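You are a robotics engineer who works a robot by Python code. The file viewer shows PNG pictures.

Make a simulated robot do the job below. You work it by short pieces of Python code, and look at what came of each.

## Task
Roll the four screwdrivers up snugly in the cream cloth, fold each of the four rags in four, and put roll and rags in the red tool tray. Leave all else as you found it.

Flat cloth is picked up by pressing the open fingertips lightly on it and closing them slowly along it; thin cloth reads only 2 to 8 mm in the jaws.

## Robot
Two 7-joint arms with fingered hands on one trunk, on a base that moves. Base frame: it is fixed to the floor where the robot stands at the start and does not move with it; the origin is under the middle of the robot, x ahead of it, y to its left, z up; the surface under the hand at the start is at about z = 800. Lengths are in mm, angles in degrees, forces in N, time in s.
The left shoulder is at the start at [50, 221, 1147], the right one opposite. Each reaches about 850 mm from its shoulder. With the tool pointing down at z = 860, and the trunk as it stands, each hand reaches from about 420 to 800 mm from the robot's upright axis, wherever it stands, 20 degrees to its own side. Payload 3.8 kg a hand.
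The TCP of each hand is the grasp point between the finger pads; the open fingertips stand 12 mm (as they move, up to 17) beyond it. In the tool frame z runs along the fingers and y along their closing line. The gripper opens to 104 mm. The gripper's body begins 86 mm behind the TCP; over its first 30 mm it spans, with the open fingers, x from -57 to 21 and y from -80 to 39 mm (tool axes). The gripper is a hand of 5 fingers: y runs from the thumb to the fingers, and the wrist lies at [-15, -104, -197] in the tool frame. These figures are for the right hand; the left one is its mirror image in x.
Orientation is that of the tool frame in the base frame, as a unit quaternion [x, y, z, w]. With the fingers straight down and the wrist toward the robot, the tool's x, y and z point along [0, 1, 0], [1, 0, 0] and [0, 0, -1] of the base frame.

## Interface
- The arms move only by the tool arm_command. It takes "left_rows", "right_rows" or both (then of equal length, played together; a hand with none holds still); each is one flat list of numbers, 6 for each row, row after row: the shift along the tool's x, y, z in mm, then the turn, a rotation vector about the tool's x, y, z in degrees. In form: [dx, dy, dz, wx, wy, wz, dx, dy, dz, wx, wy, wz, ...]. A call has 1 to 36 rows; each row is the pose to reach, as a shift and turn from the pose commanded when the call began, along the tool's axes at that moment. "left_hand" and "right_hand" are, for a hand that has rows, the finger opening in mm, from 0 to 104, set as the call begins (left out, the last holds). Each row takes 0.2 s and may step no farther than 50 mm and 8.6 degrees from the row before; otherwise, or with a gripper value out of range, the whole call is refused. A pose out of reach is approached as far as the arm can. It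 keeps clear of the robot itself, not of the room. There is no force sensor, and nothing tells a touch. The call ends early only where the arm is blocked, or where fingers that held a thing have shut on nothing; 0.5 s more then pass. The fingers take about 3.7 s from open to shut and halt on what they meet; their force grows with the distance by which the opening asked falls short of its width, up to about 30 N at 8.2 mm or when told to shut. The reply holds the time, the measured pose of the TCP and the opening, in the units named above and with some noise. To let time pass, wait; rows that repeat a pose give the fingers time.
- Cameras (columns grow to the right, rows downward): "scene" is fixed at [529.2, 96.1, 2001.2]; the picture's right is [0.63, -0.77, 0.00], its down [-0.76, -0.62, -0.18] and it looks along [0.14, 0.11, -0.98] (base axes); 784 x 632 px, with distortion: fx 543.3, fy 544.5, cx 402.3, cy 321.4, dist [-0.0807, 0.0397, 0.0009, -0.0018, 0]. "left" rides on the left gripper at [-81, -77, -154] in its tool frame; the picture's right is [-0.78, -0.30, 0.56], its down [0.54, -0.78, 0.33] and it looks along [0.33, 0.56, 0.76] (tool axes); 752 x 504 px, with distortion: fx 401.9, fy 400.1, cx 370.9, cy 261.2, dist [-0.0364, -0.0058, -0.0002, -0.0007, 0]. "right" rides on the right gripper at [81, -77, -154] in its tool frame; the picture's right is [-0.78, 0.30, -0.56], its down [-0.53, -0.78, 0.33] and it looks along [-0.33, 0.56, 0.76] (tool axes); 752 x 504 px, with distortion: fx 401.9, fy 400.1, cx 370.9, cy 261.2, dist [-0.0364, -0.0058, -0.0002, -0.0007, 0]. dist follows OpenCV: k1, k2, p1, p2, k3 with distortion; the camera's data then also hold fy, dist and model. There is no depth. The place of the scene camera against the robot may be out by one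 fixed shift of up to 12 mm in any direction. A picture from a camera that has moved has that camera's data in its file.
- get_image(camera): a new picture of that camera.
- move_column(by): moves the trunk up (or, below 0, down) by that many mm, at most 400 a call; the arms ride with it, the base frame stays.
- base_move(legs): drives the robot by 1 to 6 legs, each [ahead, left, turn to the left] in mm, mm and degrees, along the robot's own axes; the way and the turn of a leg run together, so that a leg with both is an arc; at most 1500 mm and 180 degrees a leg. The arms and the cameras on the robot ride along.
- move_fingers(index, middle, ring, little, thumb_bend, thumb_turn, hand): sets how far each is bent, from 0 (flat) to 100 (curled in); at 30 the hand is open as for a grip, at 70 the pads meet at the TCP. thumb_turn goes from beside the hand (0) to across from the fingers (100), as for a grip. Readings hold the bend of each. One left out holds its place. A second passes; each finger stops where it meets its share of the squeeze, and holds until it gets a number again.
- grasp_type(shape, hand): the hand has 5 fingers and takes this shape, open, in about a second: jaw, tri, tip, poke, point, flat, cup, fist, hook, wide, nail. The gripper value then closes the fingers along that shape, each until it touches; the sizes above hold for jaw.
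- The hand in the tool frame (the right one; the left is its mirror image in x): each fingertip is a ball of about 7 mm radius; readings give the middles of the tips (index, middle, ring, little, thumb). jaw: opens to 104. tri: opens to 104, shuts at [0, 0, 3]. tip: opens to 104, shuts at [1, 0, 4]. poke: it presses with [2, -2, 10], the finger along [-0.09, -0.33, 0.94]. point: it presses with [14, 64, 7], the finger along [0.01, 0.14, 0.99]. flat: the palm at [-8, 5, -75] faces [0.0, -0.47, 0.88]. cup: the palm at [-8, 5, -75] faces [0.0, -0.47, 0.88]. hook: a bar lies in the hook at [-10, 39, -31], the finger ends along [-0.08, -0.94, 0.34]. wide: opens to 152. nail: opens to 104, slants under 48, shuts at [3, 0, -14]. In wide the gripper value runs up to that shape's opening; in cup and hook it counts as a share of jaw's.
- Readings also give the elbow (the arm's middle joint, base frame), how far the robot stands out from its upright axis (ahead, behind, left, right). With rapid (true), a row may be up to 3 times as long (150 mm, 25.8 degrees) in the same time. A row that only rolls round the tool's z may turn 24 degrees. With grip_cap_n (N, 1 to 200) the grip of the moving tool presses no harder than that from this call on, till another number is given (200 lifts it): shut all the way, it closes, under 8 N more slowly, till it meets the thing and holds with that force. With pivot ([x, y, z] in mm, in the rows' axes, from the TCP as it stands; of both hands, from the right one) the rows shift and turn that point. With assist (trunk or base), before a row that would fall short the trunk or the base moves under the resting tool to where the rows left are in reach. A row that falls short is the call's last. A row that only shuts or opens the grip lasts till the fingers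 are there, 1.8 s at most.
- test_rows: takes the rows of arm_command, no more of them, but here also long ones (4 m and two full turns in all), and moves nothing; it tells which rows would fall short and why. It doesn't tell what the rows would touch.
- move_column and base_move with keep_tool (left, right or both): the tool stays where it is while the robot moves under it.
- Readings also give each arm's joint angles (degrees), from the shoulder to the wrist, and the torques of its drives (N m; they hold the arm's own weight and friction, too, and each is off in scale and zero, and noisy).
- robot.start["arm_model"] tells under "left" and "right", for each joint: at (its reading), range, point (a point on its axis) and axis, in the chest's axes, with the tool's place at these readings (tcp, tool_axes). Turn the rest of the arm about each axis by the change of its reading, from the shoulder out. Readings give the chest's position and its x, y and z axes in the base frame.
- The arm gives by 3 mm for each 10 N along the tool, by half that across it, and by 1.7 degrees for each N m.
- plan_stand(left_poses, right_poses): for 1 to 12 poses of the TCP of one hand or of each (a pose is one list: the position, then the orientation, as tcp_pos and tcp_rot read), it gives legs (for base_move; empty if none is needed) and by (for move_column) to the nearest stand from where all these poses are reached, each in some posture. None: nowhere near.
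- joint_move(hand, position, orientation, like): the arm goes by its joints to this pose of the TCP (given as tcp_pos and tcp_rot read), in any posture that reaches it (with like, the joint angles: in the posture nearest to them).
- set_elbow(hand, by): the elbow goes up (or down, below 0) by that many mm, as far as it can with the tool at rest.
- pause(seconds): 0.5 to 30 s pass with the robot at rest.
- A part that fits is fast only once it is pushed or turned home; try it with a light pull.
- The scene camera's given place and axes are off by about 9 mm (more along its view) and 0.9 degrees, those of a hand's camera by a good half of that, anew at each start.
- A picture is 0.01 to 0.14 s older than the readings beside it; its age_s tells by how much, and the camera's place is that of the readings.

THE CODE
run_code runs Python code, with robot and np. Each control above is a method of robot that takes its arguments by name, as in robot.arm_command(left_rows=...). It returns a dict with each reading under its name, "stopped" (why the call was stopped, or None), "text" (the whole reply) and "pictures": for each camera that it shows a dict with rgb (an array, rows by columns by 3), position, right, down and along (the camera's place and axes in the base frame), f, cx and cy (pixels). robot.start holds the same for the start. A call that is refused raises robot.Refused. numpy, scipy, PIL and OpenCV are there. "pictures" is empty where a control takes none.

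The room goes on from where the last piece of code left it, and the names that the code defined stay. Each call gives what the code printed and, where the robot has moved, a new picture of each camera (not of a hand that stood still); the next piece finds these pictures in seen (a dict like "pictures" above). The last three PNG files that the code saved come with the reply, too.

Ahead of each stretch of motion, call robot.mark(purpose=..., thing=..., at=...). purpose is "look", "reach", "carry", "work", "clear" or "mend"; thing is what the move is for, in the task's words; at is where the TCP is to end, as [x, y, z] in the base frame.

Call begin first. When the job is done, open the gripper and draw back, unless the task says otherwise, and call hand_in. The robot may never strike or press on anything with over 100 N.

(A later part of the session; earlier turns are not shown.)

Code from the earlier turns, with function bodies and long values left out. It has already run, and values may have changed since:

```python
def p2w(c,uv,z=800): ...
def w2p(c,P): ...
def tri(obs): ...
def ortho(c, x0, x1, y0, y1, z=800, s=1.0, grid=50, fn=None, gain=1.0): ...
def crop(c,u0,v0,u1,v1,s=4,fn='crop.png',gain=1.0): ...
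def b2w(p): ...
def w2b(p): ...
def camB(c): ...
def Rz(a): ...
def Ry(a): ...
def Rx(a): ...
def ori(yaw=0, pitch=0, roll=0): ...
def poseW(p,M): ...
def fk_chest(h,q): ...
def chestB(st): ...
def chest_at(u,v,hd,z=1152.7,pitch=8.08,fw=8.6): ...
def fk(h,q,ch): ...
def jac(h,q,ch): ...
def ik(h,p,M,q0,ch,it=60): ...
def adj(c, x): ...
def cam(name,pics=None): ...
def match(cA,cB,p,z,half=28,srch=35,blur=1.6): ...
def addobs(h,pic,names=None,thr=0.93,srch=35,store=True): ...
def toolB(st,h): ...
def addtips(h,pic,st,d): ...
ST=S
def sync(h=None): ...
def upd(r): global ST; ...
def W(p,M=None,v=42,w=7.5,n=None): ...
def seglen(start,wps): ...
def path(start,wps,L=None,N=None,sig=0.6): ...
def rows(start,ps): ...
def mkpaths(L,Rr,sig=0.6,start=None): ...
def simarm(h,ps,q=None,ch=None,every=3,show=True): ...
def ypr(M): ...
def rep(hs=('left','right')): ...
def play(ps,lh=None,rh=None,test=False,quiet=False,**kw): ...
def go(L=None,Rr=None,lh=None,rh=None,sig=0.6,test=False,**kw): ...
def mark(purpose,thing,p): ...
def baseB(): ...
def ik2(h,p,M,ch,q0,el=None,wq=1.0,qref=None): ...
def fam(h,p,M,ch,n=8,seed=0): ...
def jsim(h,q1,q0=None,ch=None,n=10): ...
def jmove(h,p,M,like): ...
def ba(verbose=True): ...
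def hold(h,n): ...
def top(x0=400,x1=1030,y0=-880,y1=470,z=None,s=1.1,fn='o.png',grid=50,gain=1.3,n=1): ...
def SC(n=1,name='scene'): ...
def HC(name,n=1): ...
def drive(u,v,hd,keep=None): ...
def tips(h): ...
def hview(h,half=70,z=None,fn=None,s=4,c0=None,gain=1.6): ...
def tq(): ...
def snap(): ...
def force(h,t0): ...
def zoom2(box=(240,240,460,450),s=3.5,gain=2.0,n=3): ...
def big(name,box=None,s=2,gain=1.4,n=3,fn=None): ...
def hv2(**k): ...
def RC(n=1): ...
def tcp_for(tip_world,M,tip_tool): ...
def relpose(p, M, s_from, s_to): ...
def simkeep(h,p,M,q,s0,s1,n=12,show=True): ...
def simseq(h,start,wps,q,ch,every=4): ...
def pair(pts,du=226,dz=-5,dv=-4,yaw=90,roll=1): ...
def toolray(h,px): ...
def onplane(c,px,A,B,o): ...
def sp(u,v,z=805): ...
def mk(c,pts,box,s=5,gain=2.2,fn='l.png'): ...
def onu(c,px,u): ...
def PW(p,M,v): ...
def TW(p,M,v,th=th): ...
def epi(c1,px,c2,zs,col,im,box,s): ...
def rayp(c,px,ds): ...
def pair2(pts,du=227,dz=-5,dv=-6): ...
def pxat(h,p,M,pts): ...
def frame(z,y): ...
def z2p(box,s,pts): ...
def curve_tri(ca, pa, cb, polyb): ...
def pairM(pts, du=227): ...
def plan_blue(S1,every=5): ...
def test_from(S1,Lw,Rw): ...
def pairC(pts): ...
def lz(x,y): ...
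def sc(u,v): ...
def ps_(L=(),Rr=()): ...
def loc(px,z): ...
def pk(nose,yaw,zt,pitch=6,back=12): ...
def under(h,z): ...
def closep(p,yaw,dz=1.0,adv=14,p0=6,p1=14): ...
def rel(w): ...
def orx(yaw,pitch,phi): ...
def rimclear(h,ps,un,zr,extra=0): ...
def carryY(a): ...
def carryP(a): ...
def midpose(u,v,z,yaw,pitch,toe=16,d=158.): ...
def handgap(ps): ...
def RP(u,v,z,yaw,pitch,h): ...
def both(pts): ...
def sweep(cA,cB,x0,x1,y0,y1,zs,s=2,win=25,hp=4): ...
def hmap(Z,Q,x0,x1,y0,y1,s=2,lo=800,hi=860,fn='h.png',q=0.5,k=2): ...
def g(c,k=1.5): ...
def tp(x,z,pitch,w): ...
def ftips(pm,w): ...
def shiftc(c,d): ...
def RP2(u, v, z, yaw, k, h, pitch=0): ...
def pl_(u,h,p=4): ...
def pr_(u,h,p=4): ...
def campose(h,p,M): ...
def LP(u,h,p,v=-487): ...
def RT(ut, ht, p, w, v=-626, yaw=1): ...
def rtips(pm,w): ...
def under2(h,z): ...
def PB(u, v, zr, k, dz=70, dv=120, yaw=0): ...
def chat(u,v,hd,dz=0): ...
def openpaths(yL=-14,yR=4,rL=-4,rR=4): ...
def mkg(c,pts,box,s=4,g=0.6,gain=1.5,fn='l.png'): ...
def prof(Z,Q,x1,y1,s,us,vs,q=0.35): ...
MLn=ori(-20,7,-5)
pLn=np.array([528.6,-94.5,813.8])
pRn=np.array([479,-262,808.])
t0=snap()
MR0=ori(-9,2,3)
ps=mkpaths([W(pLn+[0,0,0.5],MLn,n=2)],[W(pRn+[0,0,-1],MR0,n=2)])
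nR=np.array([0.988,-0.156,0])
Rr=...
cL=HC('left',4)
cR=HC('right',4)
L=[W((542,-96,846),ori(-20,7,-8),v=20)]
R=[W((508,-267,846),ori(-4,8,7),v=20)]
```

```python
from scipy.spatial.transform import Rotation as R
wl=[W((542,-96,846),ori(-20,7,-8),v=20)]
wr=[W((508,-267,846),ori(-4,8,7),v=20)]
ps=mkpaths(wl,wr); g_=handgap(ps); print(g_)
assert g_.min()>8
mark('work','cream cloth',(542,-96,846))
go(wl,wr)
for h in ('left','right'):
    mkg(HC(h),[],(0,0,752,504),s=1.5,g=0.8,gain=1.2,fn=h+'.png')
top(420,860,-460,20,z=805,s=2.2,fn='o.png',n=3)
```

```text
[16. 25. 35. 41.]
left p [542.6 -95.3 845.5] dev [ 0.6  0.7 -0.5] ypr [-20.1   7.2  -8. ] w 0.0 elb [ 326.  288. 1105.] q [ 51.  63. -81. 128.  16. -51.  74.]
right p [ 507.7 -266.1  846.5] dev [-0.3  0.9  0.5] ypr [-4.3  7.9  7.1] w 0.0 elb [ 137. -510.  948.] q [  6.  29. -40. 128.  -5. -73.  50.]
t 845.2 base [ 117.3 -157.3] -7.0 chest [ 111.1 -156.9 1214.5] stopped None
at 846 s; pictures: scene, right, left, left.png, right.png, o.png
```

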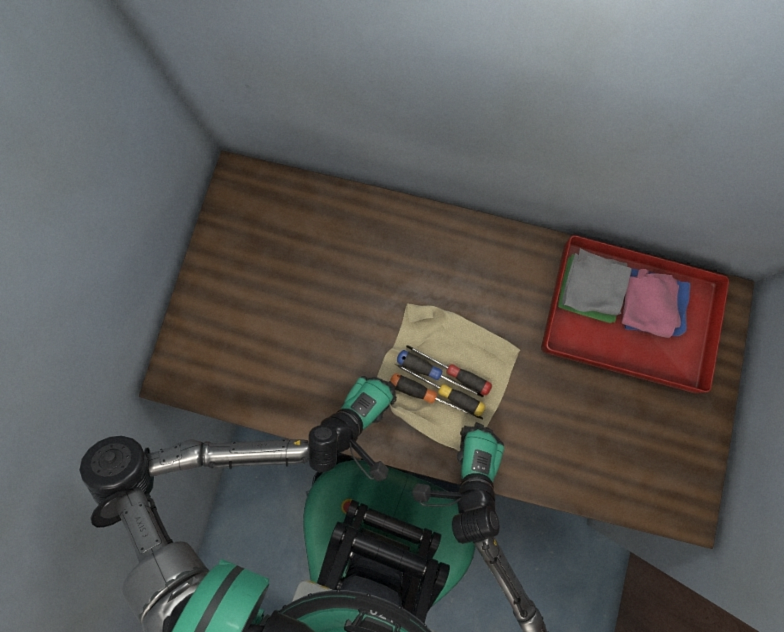

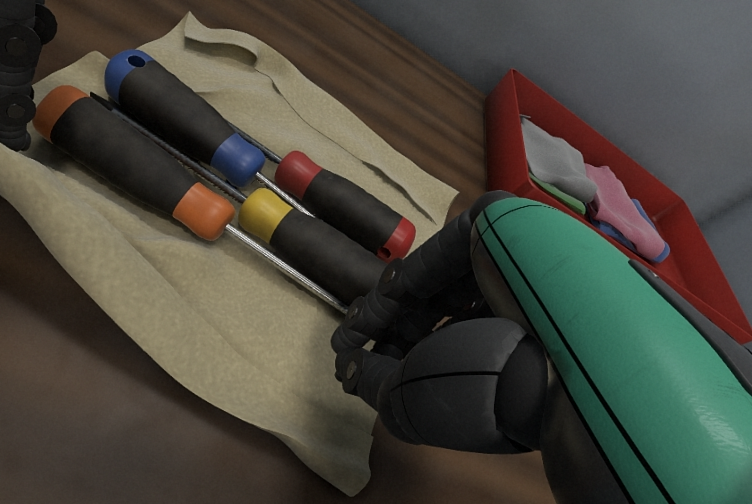

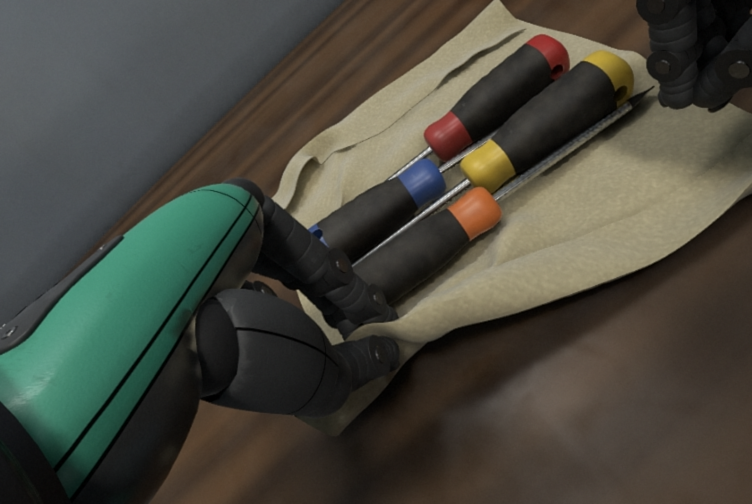

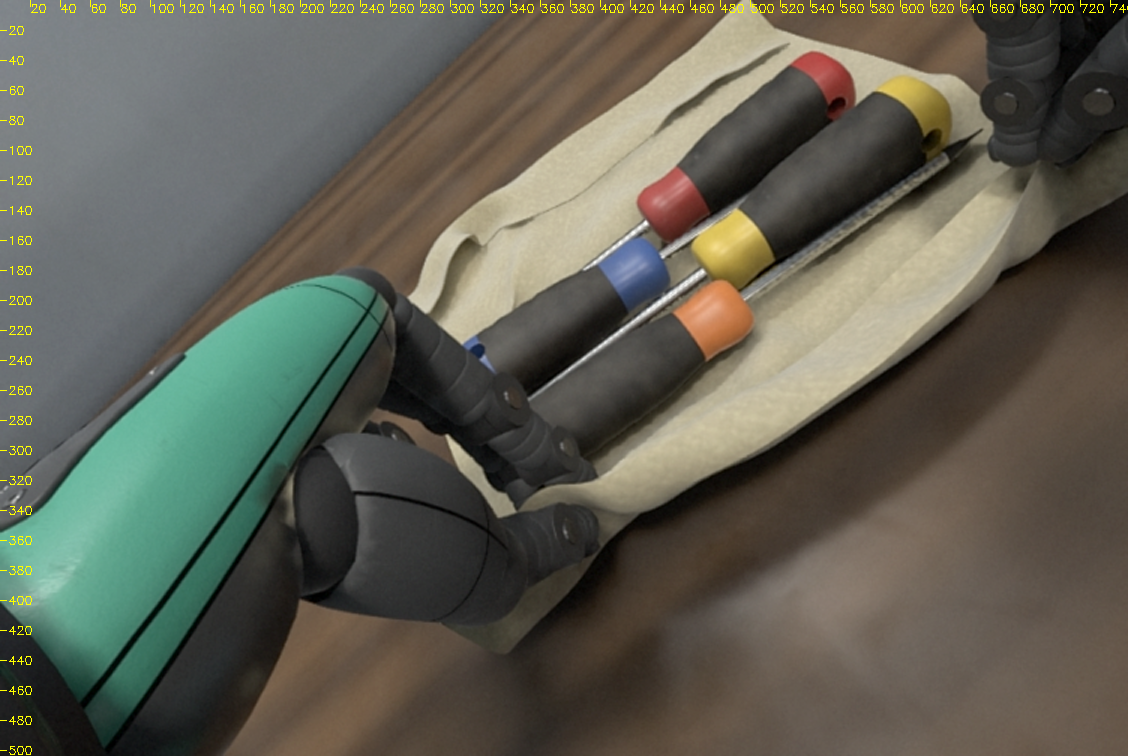

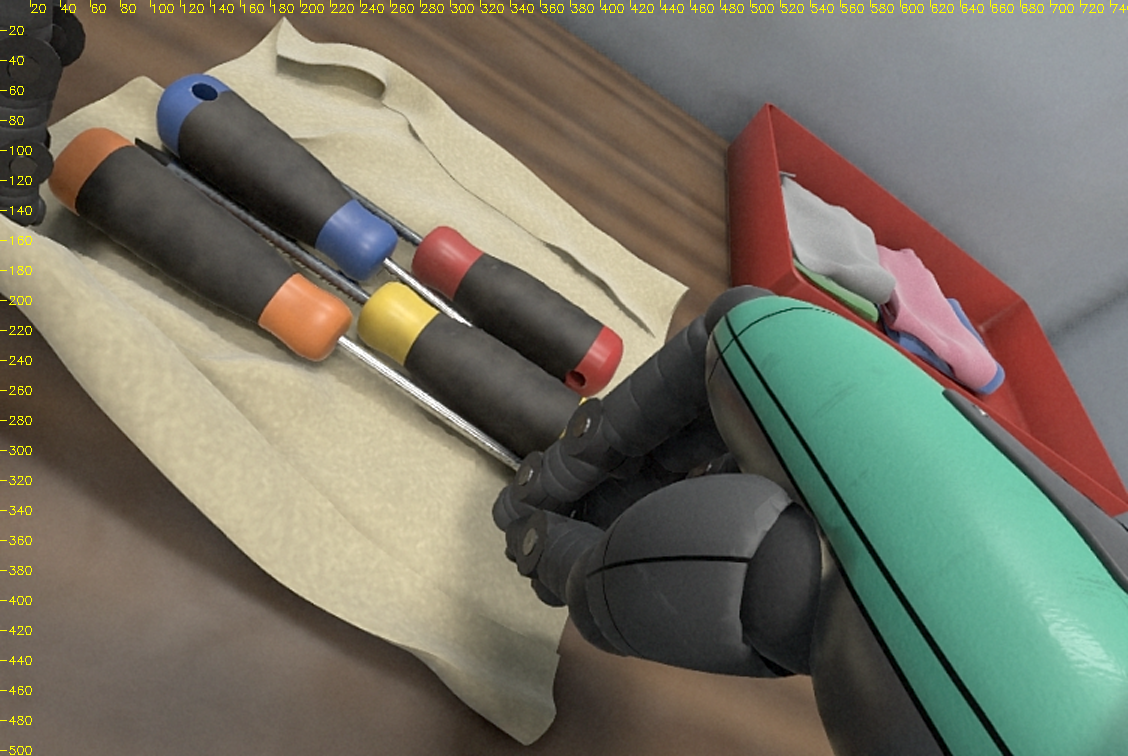

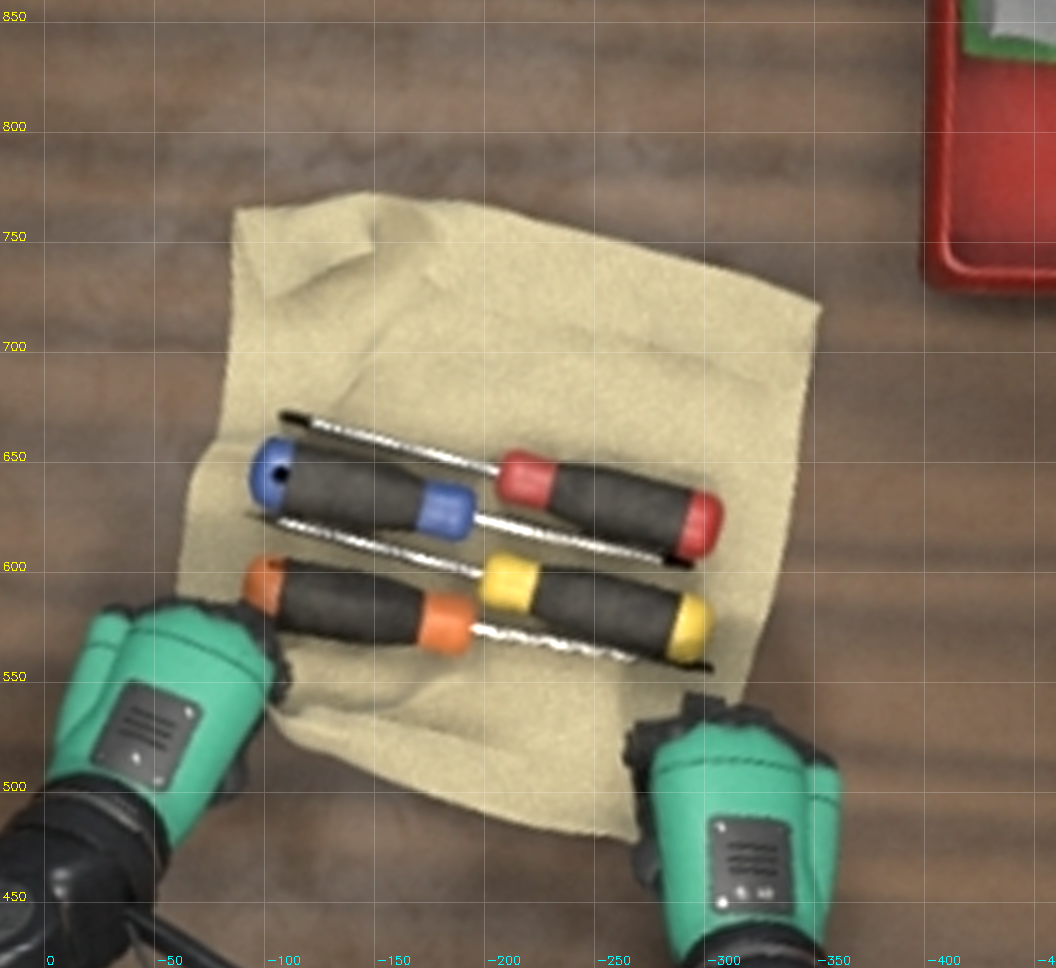

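```python
cl=HC('left',3); cr=HC('right',3)
mkg(cr,[],(100,280,420,504),s=3.5,g=0.8,gain=1.6,fn='right.png')
mkg(cl,[],(380,80,752,360),s=3,g=0.8,gain=1.4,fn='left.png')
```

```text
at 846 s; pictures: right.png, left.png
```

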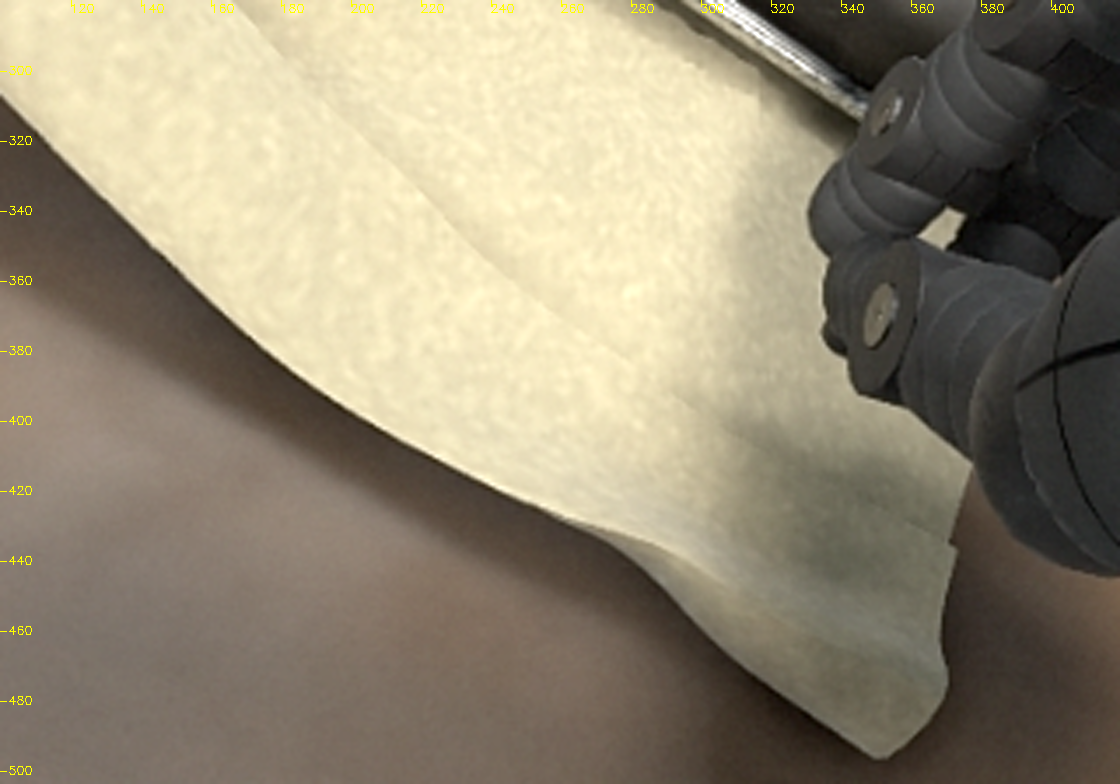

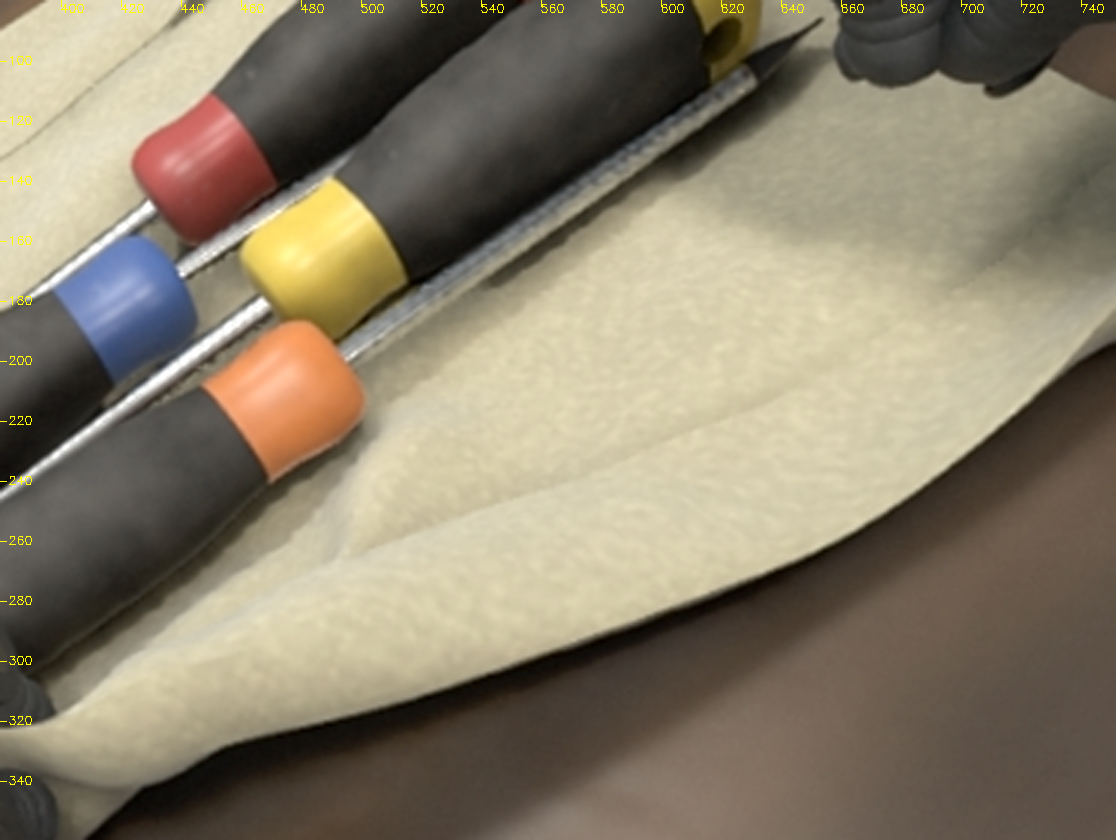

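```python
pl=np.array([(455,329),(520,311.7),(580,292.3),(640,269),(680,246.7),(720,216.7),(750,188)],float)
pr=np.array([(0,197),(50,253),(100,306.6),(142.9,350),(185.7,387),(214.3,405.7),(260,427.7),(274,434),(311,471),(351,496.6)],float)
crs=shiftc(cr,(2,-2,5))
print(curve_tri(cl,pl,crs,pr).round(1))
# check frames with tip of orange
print(tri([(cl,(653,86)),(cam('scene',{'scene':SC(2)}),(482,418))]))
print('on bench right cam:',p2w(cr,pr,798).round())
print('on bench left cam:',p2w(cl,pl,802).round())
sc=cam('scene',{'scene':SC(3)})
mkg(sc,[],(370,370,510,470),s=7,g=0.8,gain=1.3,fn='o.png')
```

```text
[[ 509.4 -123.8  854.6]
 [ 501.4 -147.1  843. ]
 [ 493.4 -170.2  833.8]
 [ 485.5 -194.9  825.8]
 [ 478.6 -208.1  832. ]
 [ 472.  -217.5  846. ]
 [ 465.2 -214.5  869.9]]
(array([ 555. , -303.7,  807.7]), [array([-2.4,  0.5]), array([0.2, 0.5])])
on bench right cam: [[ 536.  -94.  798.]
 [ 520. -127.  798.]
 [ 506. -158.  798.]
 [ 494. -183.  798.]
 [ 486. -207.  798.]
 [ 482. -222.  798.]
 [ 479. -245.  798.]
 [ 479. -253.  798.]
 [ 468. -275.  798.]
 [ 463. -298.  798.]]
on bench left cam: [[ 538. -126.  802.]
 [ 520. -155.  802.]
 [ 505. -181.  802.]
 [ 493. -206.  802.]
 [ 487. -225.  802.]
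 [ 483. -247.  802.]
 [ 482. -267.  802.]]
at 846 s; pictures: o.png
```

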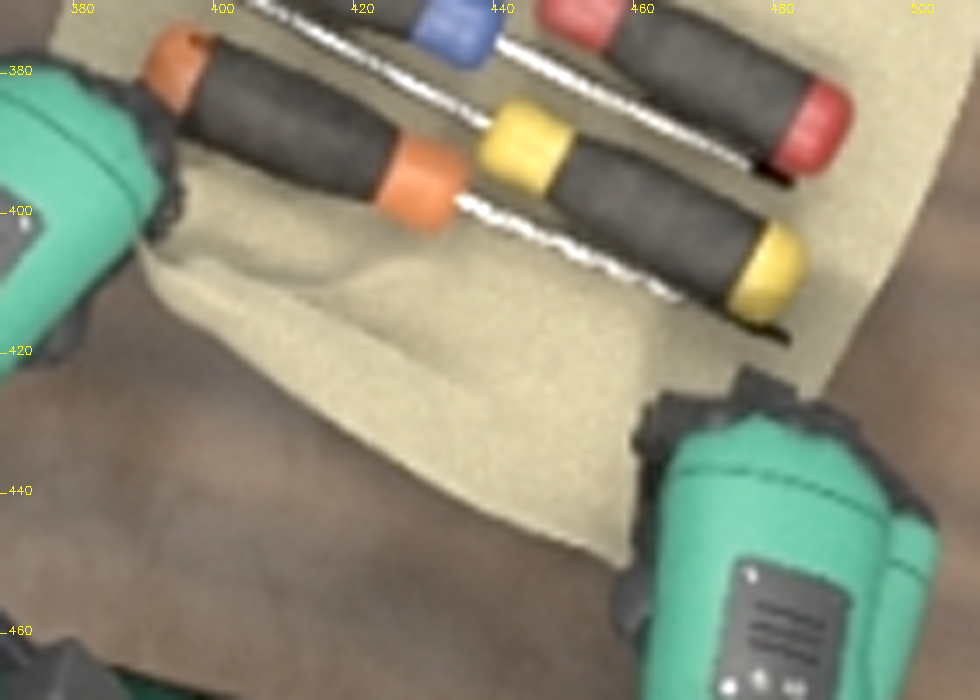

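```python
wl=[W((570,-100,863),ori(-20,7,-8),v=14)]
wr=[W((490,-258,850),ori(-4,8,7),v=14)]
ps=mkpaths(wl,wr); g_=handgap(ps); print(g_)
assert g_.min()>8
mark('mend','cream cloth',(490,-258,850))
cr0=cr; cl0=cl
go(wl,wr,rh=50)
cl=HC('left',3); cr=HC('right',3)
mkg(cl,[],(0,0,752,504),s=1.5,g=0.8,gain=1.3,fn='left.png')
mkg(cr,[],(0,0,752,504),s=1.5,g=0.8,gain=1.3,fn='right.png')
top(420,860,-460,20,z=805,s=2.2,fn='o.png',n=3)
```

```text
[41. 43. 48. 52.]
left p [570.8 -99.3 862.3] dev [ 0.8  0.7 -0.7] ypr [-20.1   7.2  -7.9] w 0.0 elb [ 341.  281. 1112.] q [ 57.  61. -82. 125.  22. -51.  71.]
right p [ 490.5 -257.3  849.4] dev [ 0.5  0.7 -0.6] ypr [-4.3  7.9  7.1] w 50.0 elb [ 127. -507.  946.] q [  4.  29. -41. 131.  -8. -74.  51.]
t 847.8 base [ 117.3 -157.3] -7.0 chest [ 111.1 -156.8 1214.1] stopped None
at 848 s; pictures: scene, right, left, left.png, right.png, o.png
```

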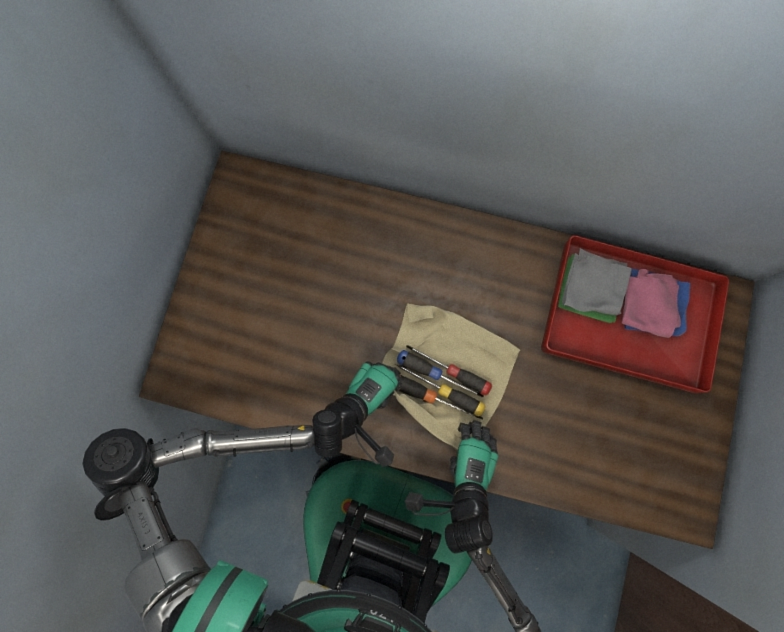

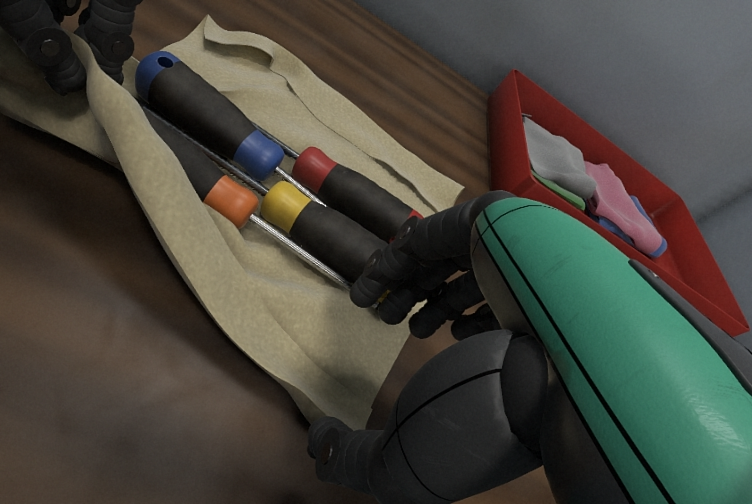

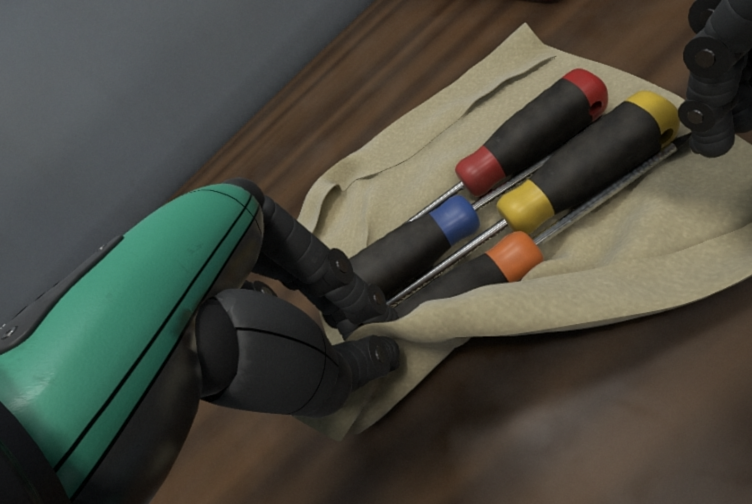

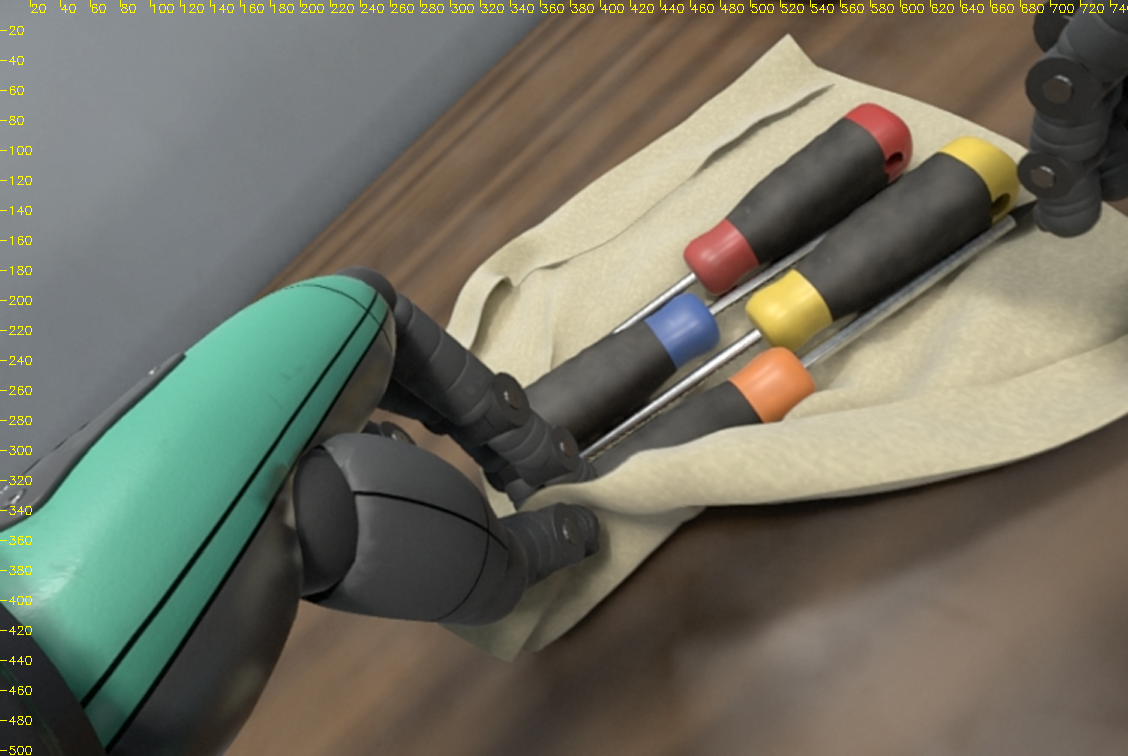

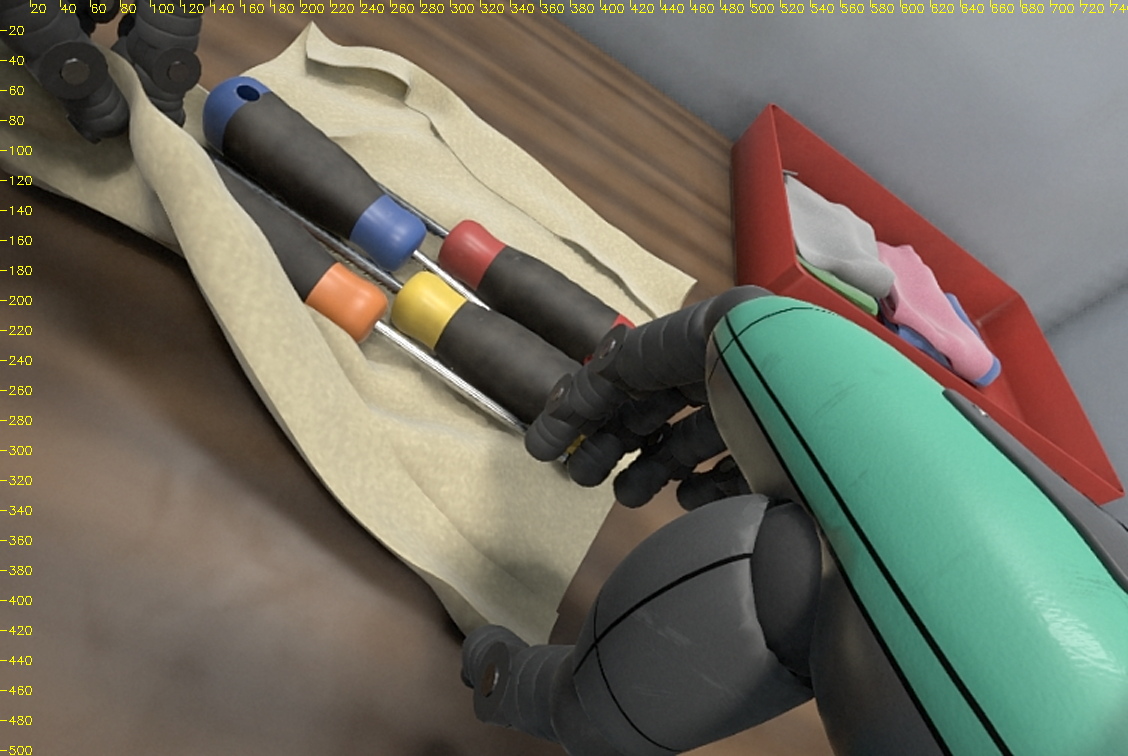

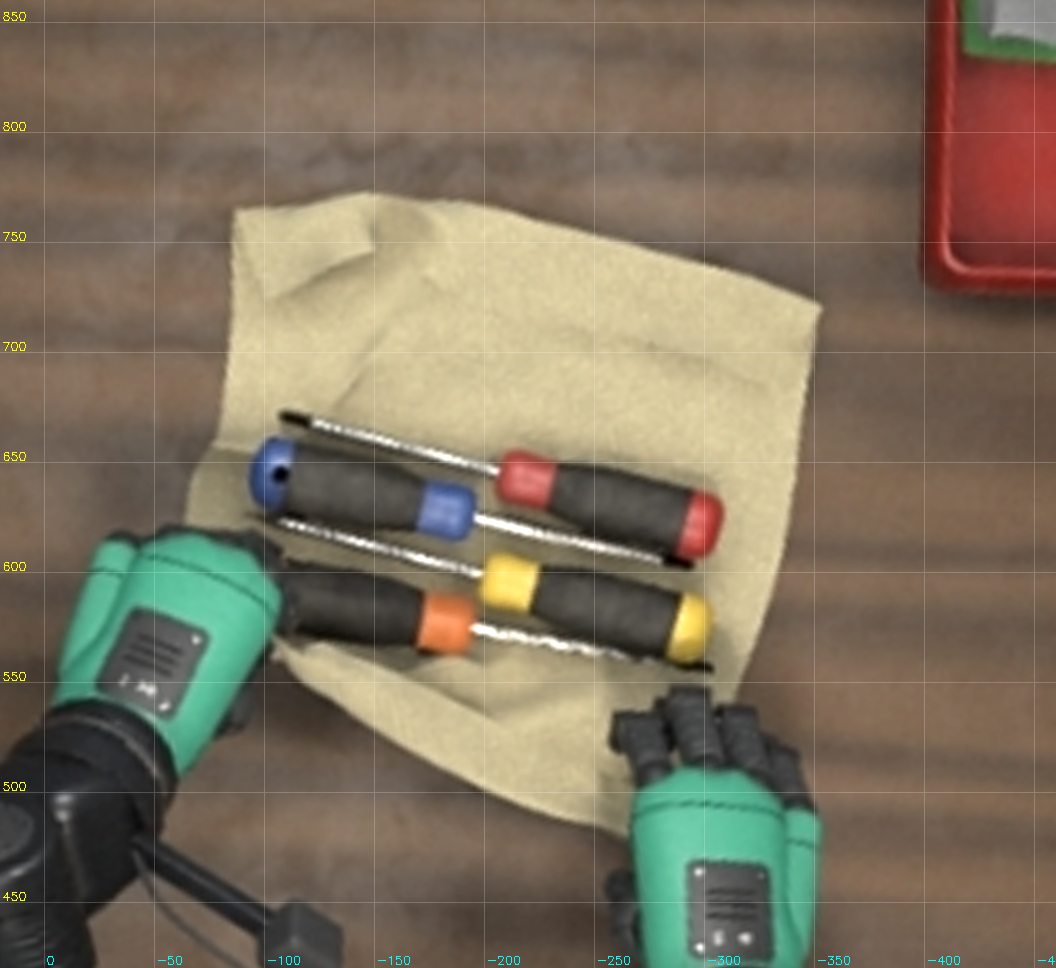

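```python
sc=cam('scene',{'scene':SC(3)})
E=np.array([(556,-111.8,805),(528,-152.7,805),(507,-193.6,805),(491,-230,805),(481,-264,805),(470,-295,805)])
ps_=w2p(sc,E)
pr=np.array([(133,193),(173,260),(213,313),(247,353),(262,368),(277,381),(307,420)],float)
print(curve_tri(cr,pr,shiftc(sc,(-4,3,-5)),ps_).round(1))
print(p2w(cr,pr,798).round())
print(tips('right').round(1))
mkg(cr,[],(160,240,420,480),s=4,g=0.7,gain=1.5,fn='right.png')
```

```text
[[ 530.8 -138.9  833.1]
 [ 514.7 -167.3  820.5]
 [ 501.3 -194.3  813.2]
 [ 491.2 -217.2  807.9]
 [ 487.1 -226.7  807.4]
 [ 484.3 -236.2  805.9]
 [ 476.7 -262.   789.5]]
[[ 557. -127.  798.]
 [ 528. -164.  798.]
 [ 509. -195.  798.]
 [ 496. -218.  798.]
 [ 491. -228.  798.]
 [ 487. -238.  798.]
 [ 474. -259.  798.]]
[[ 523.2 -253.4  850.5]
 [ 522.6 -270.7  848.3]
 [ 520.2 -286.9  850.7]
 [ 520.7 -302.8  861.5]
 [ 458.4 -254.4  841.6]]
at 848 s; pictures: right.png
```

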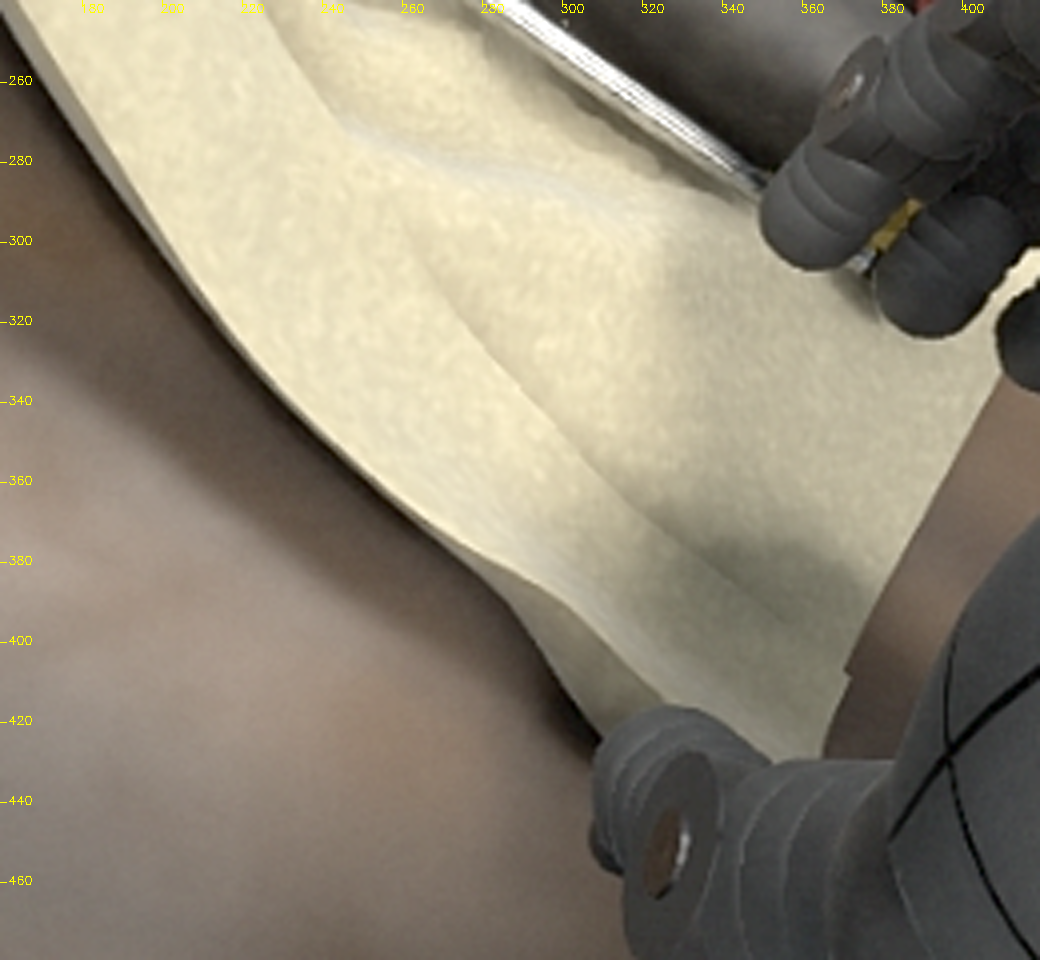

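```python
print(ST['right_fingertips'])
for w in (50,40,30,20,10,0):
    try: print(w,np.round(rtips(w),1).tolist())
    except Exception as e: print(e); break
```

```text
[[5.9, 32.2, 4.1], [-11.6, 32.5, 4.2], [-27.4, 31.7, -0.3], [-41.8, 34.8, -12.7], [0.1, -33.0, 3.3]]
rtips() missing 1 required positional argument: 'w'
at 848 s; pictures: none, as the robot has not moved
```

```python
M=ori(-10,12,5)
th=(0,-25.5,3.3)
wr=[W(tcp_for((466,-229,816),M,th),M,v=22),W(tcp_for((469,-230,804.3),M,th),M,v=10),W(tcp_for((492,-234,804.3),M,th),M,v=9)]
ps=mkpaths(None,wr,0.4); g_=handgap(ps); print(g_, wr[-1]['p'])
assert g_.min()>8
mark('mend','cream cloth',wr[-1]['p'])
go(None,wr,rh=36,sig=0.4)
print(tips('right').round(1))
cl=HC('left',3); cr=HC('right',3)
mkg(cl,[],(452,120,752,360),s=3.5,g=0.7,gain=1.4,fn='left.png')
mkg(cr,[],(160,200,480,480),s=3.3,g=0.7,gain=1.5,fn='right.png')
```

```text
[46. 42. 45. 46. 41. 38. 36.] [ 515.8 -238.5  812.8]
right p [ 515.7 -237.7  813.6] dev [-0.2  0.8  0.8] ypr [-9.9 12.   5. ] w 34.8 elb [ 136. -472.  933.] q [  5.  22. -47. 120. -22. -71.  58.]
t 849.8 base [ 117.3 -157.3] -7.0 chest [ 110.8 -156.8 1214.9] stopped None
[[ 541.5 -235.3  816. ]
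 [ 540.2 -253.   814.3]
 [ 536.8 -268.8  816.6]
 [ 533.5 -284.5  827.1]
 [ 491.  -233.6  804.8]]
at 850 s; pictures: scene, right, left.png, right.png
```

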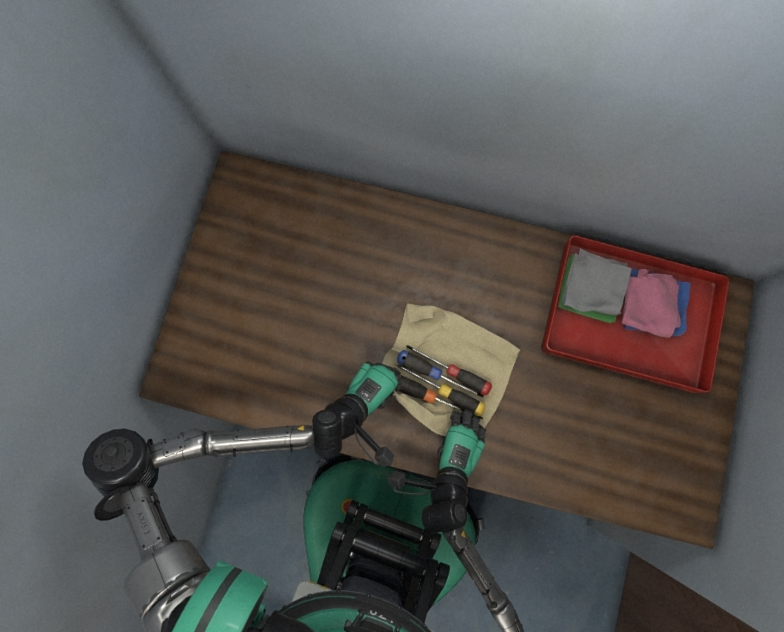

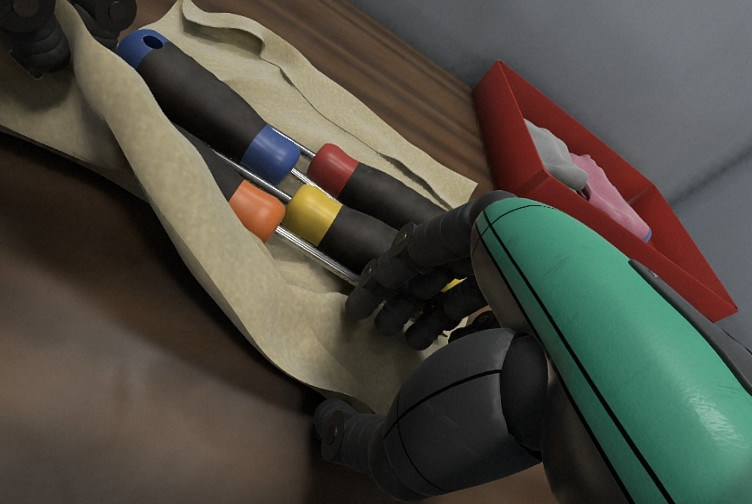

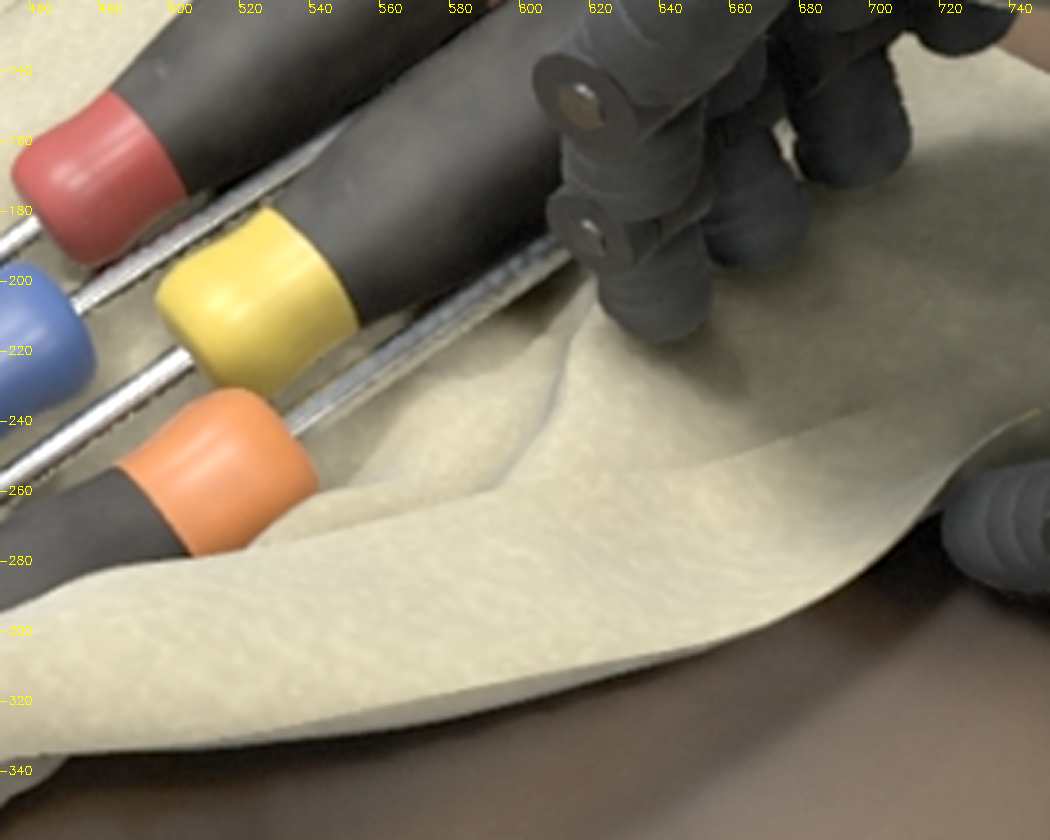

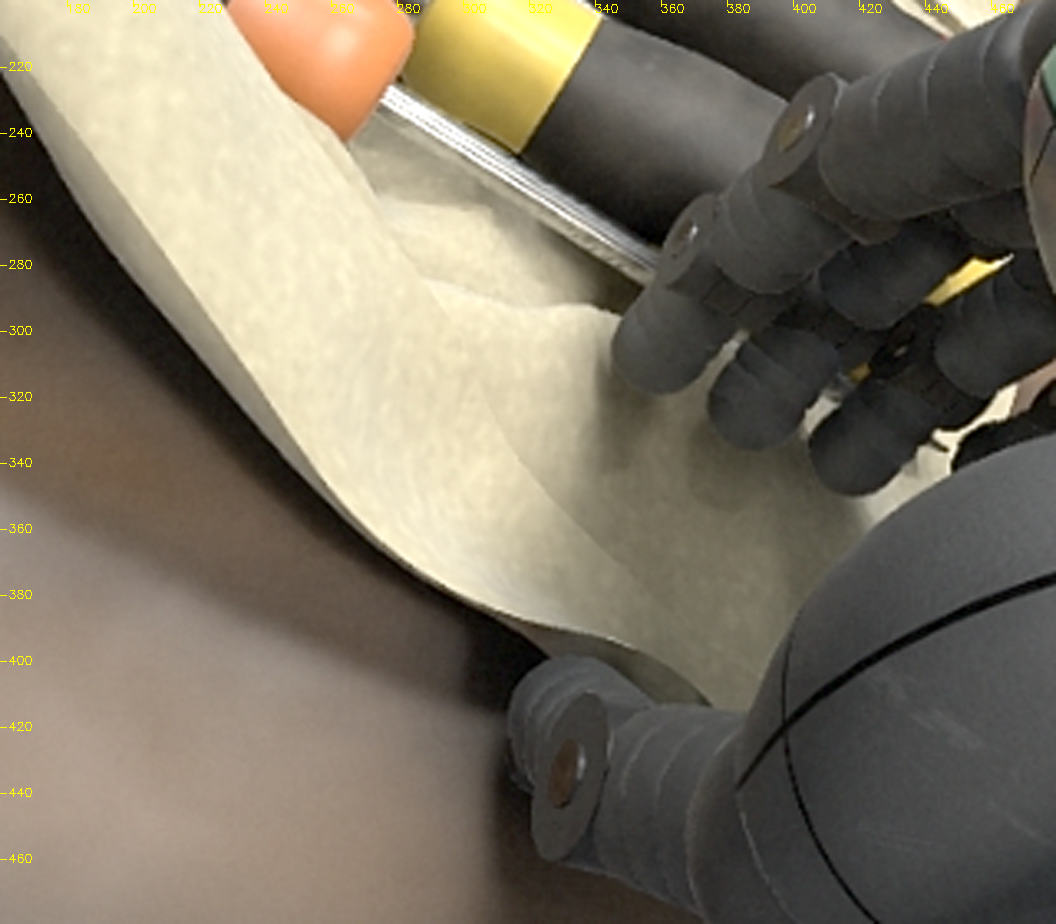

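```python
M=ori(-10,4,4)
p1=tcp_for((492,-234,804.3),M,th)
p2=np.array([512,-237.6,808.0])
wr=[W(p1,M,n=2),W(p2,M,n=4),W(p2,M,n=1)]
ps=mkpaths(None,wr,0.3); print(handgap(ps),p1)
mark('mend','cream cloth',p2)
go(None,wr,rh=0,sig=0.3,grip_cap_n=25)
print(tips('right').round(1))
cl=HC('left',3); cr=HC('right',3)
mkg(cl,[],(452,120,752,360),s=3.5,g=0.7,gain=1.4,fn='left.png')
mkg(cr,[],(160,200,480,480),s=3.3,g=0.7,gain=1.5,fn='right.png')
```

```text
[26. 20. 19. 20. 20. 21. 21.] [ 516.8 -238.6  809.4]
right p [ 512.  -237.   809.2] dev [0.  0.6 1.2] ypr [-10.    4.1   4.1] w 0.0 elb [ 151. -460.  931.] q [  8.  19. -45. 118. -14. -78.  54.]
t 851.7 base [ 117.3 -157.2] -7.0 chest [ 110.9 -156.8 1214.8] stopped None
[[ 517.7 -232.2  804.7]
 [ 513.8 -248.5  804.3]
 [ 507.4 -263.9  807.5]
 [ 506.1 -279.9  818.1]
 [ 505.5 -235.2  804.6]]
at 852 s; pictures: scene, right, left.png, right.png
```

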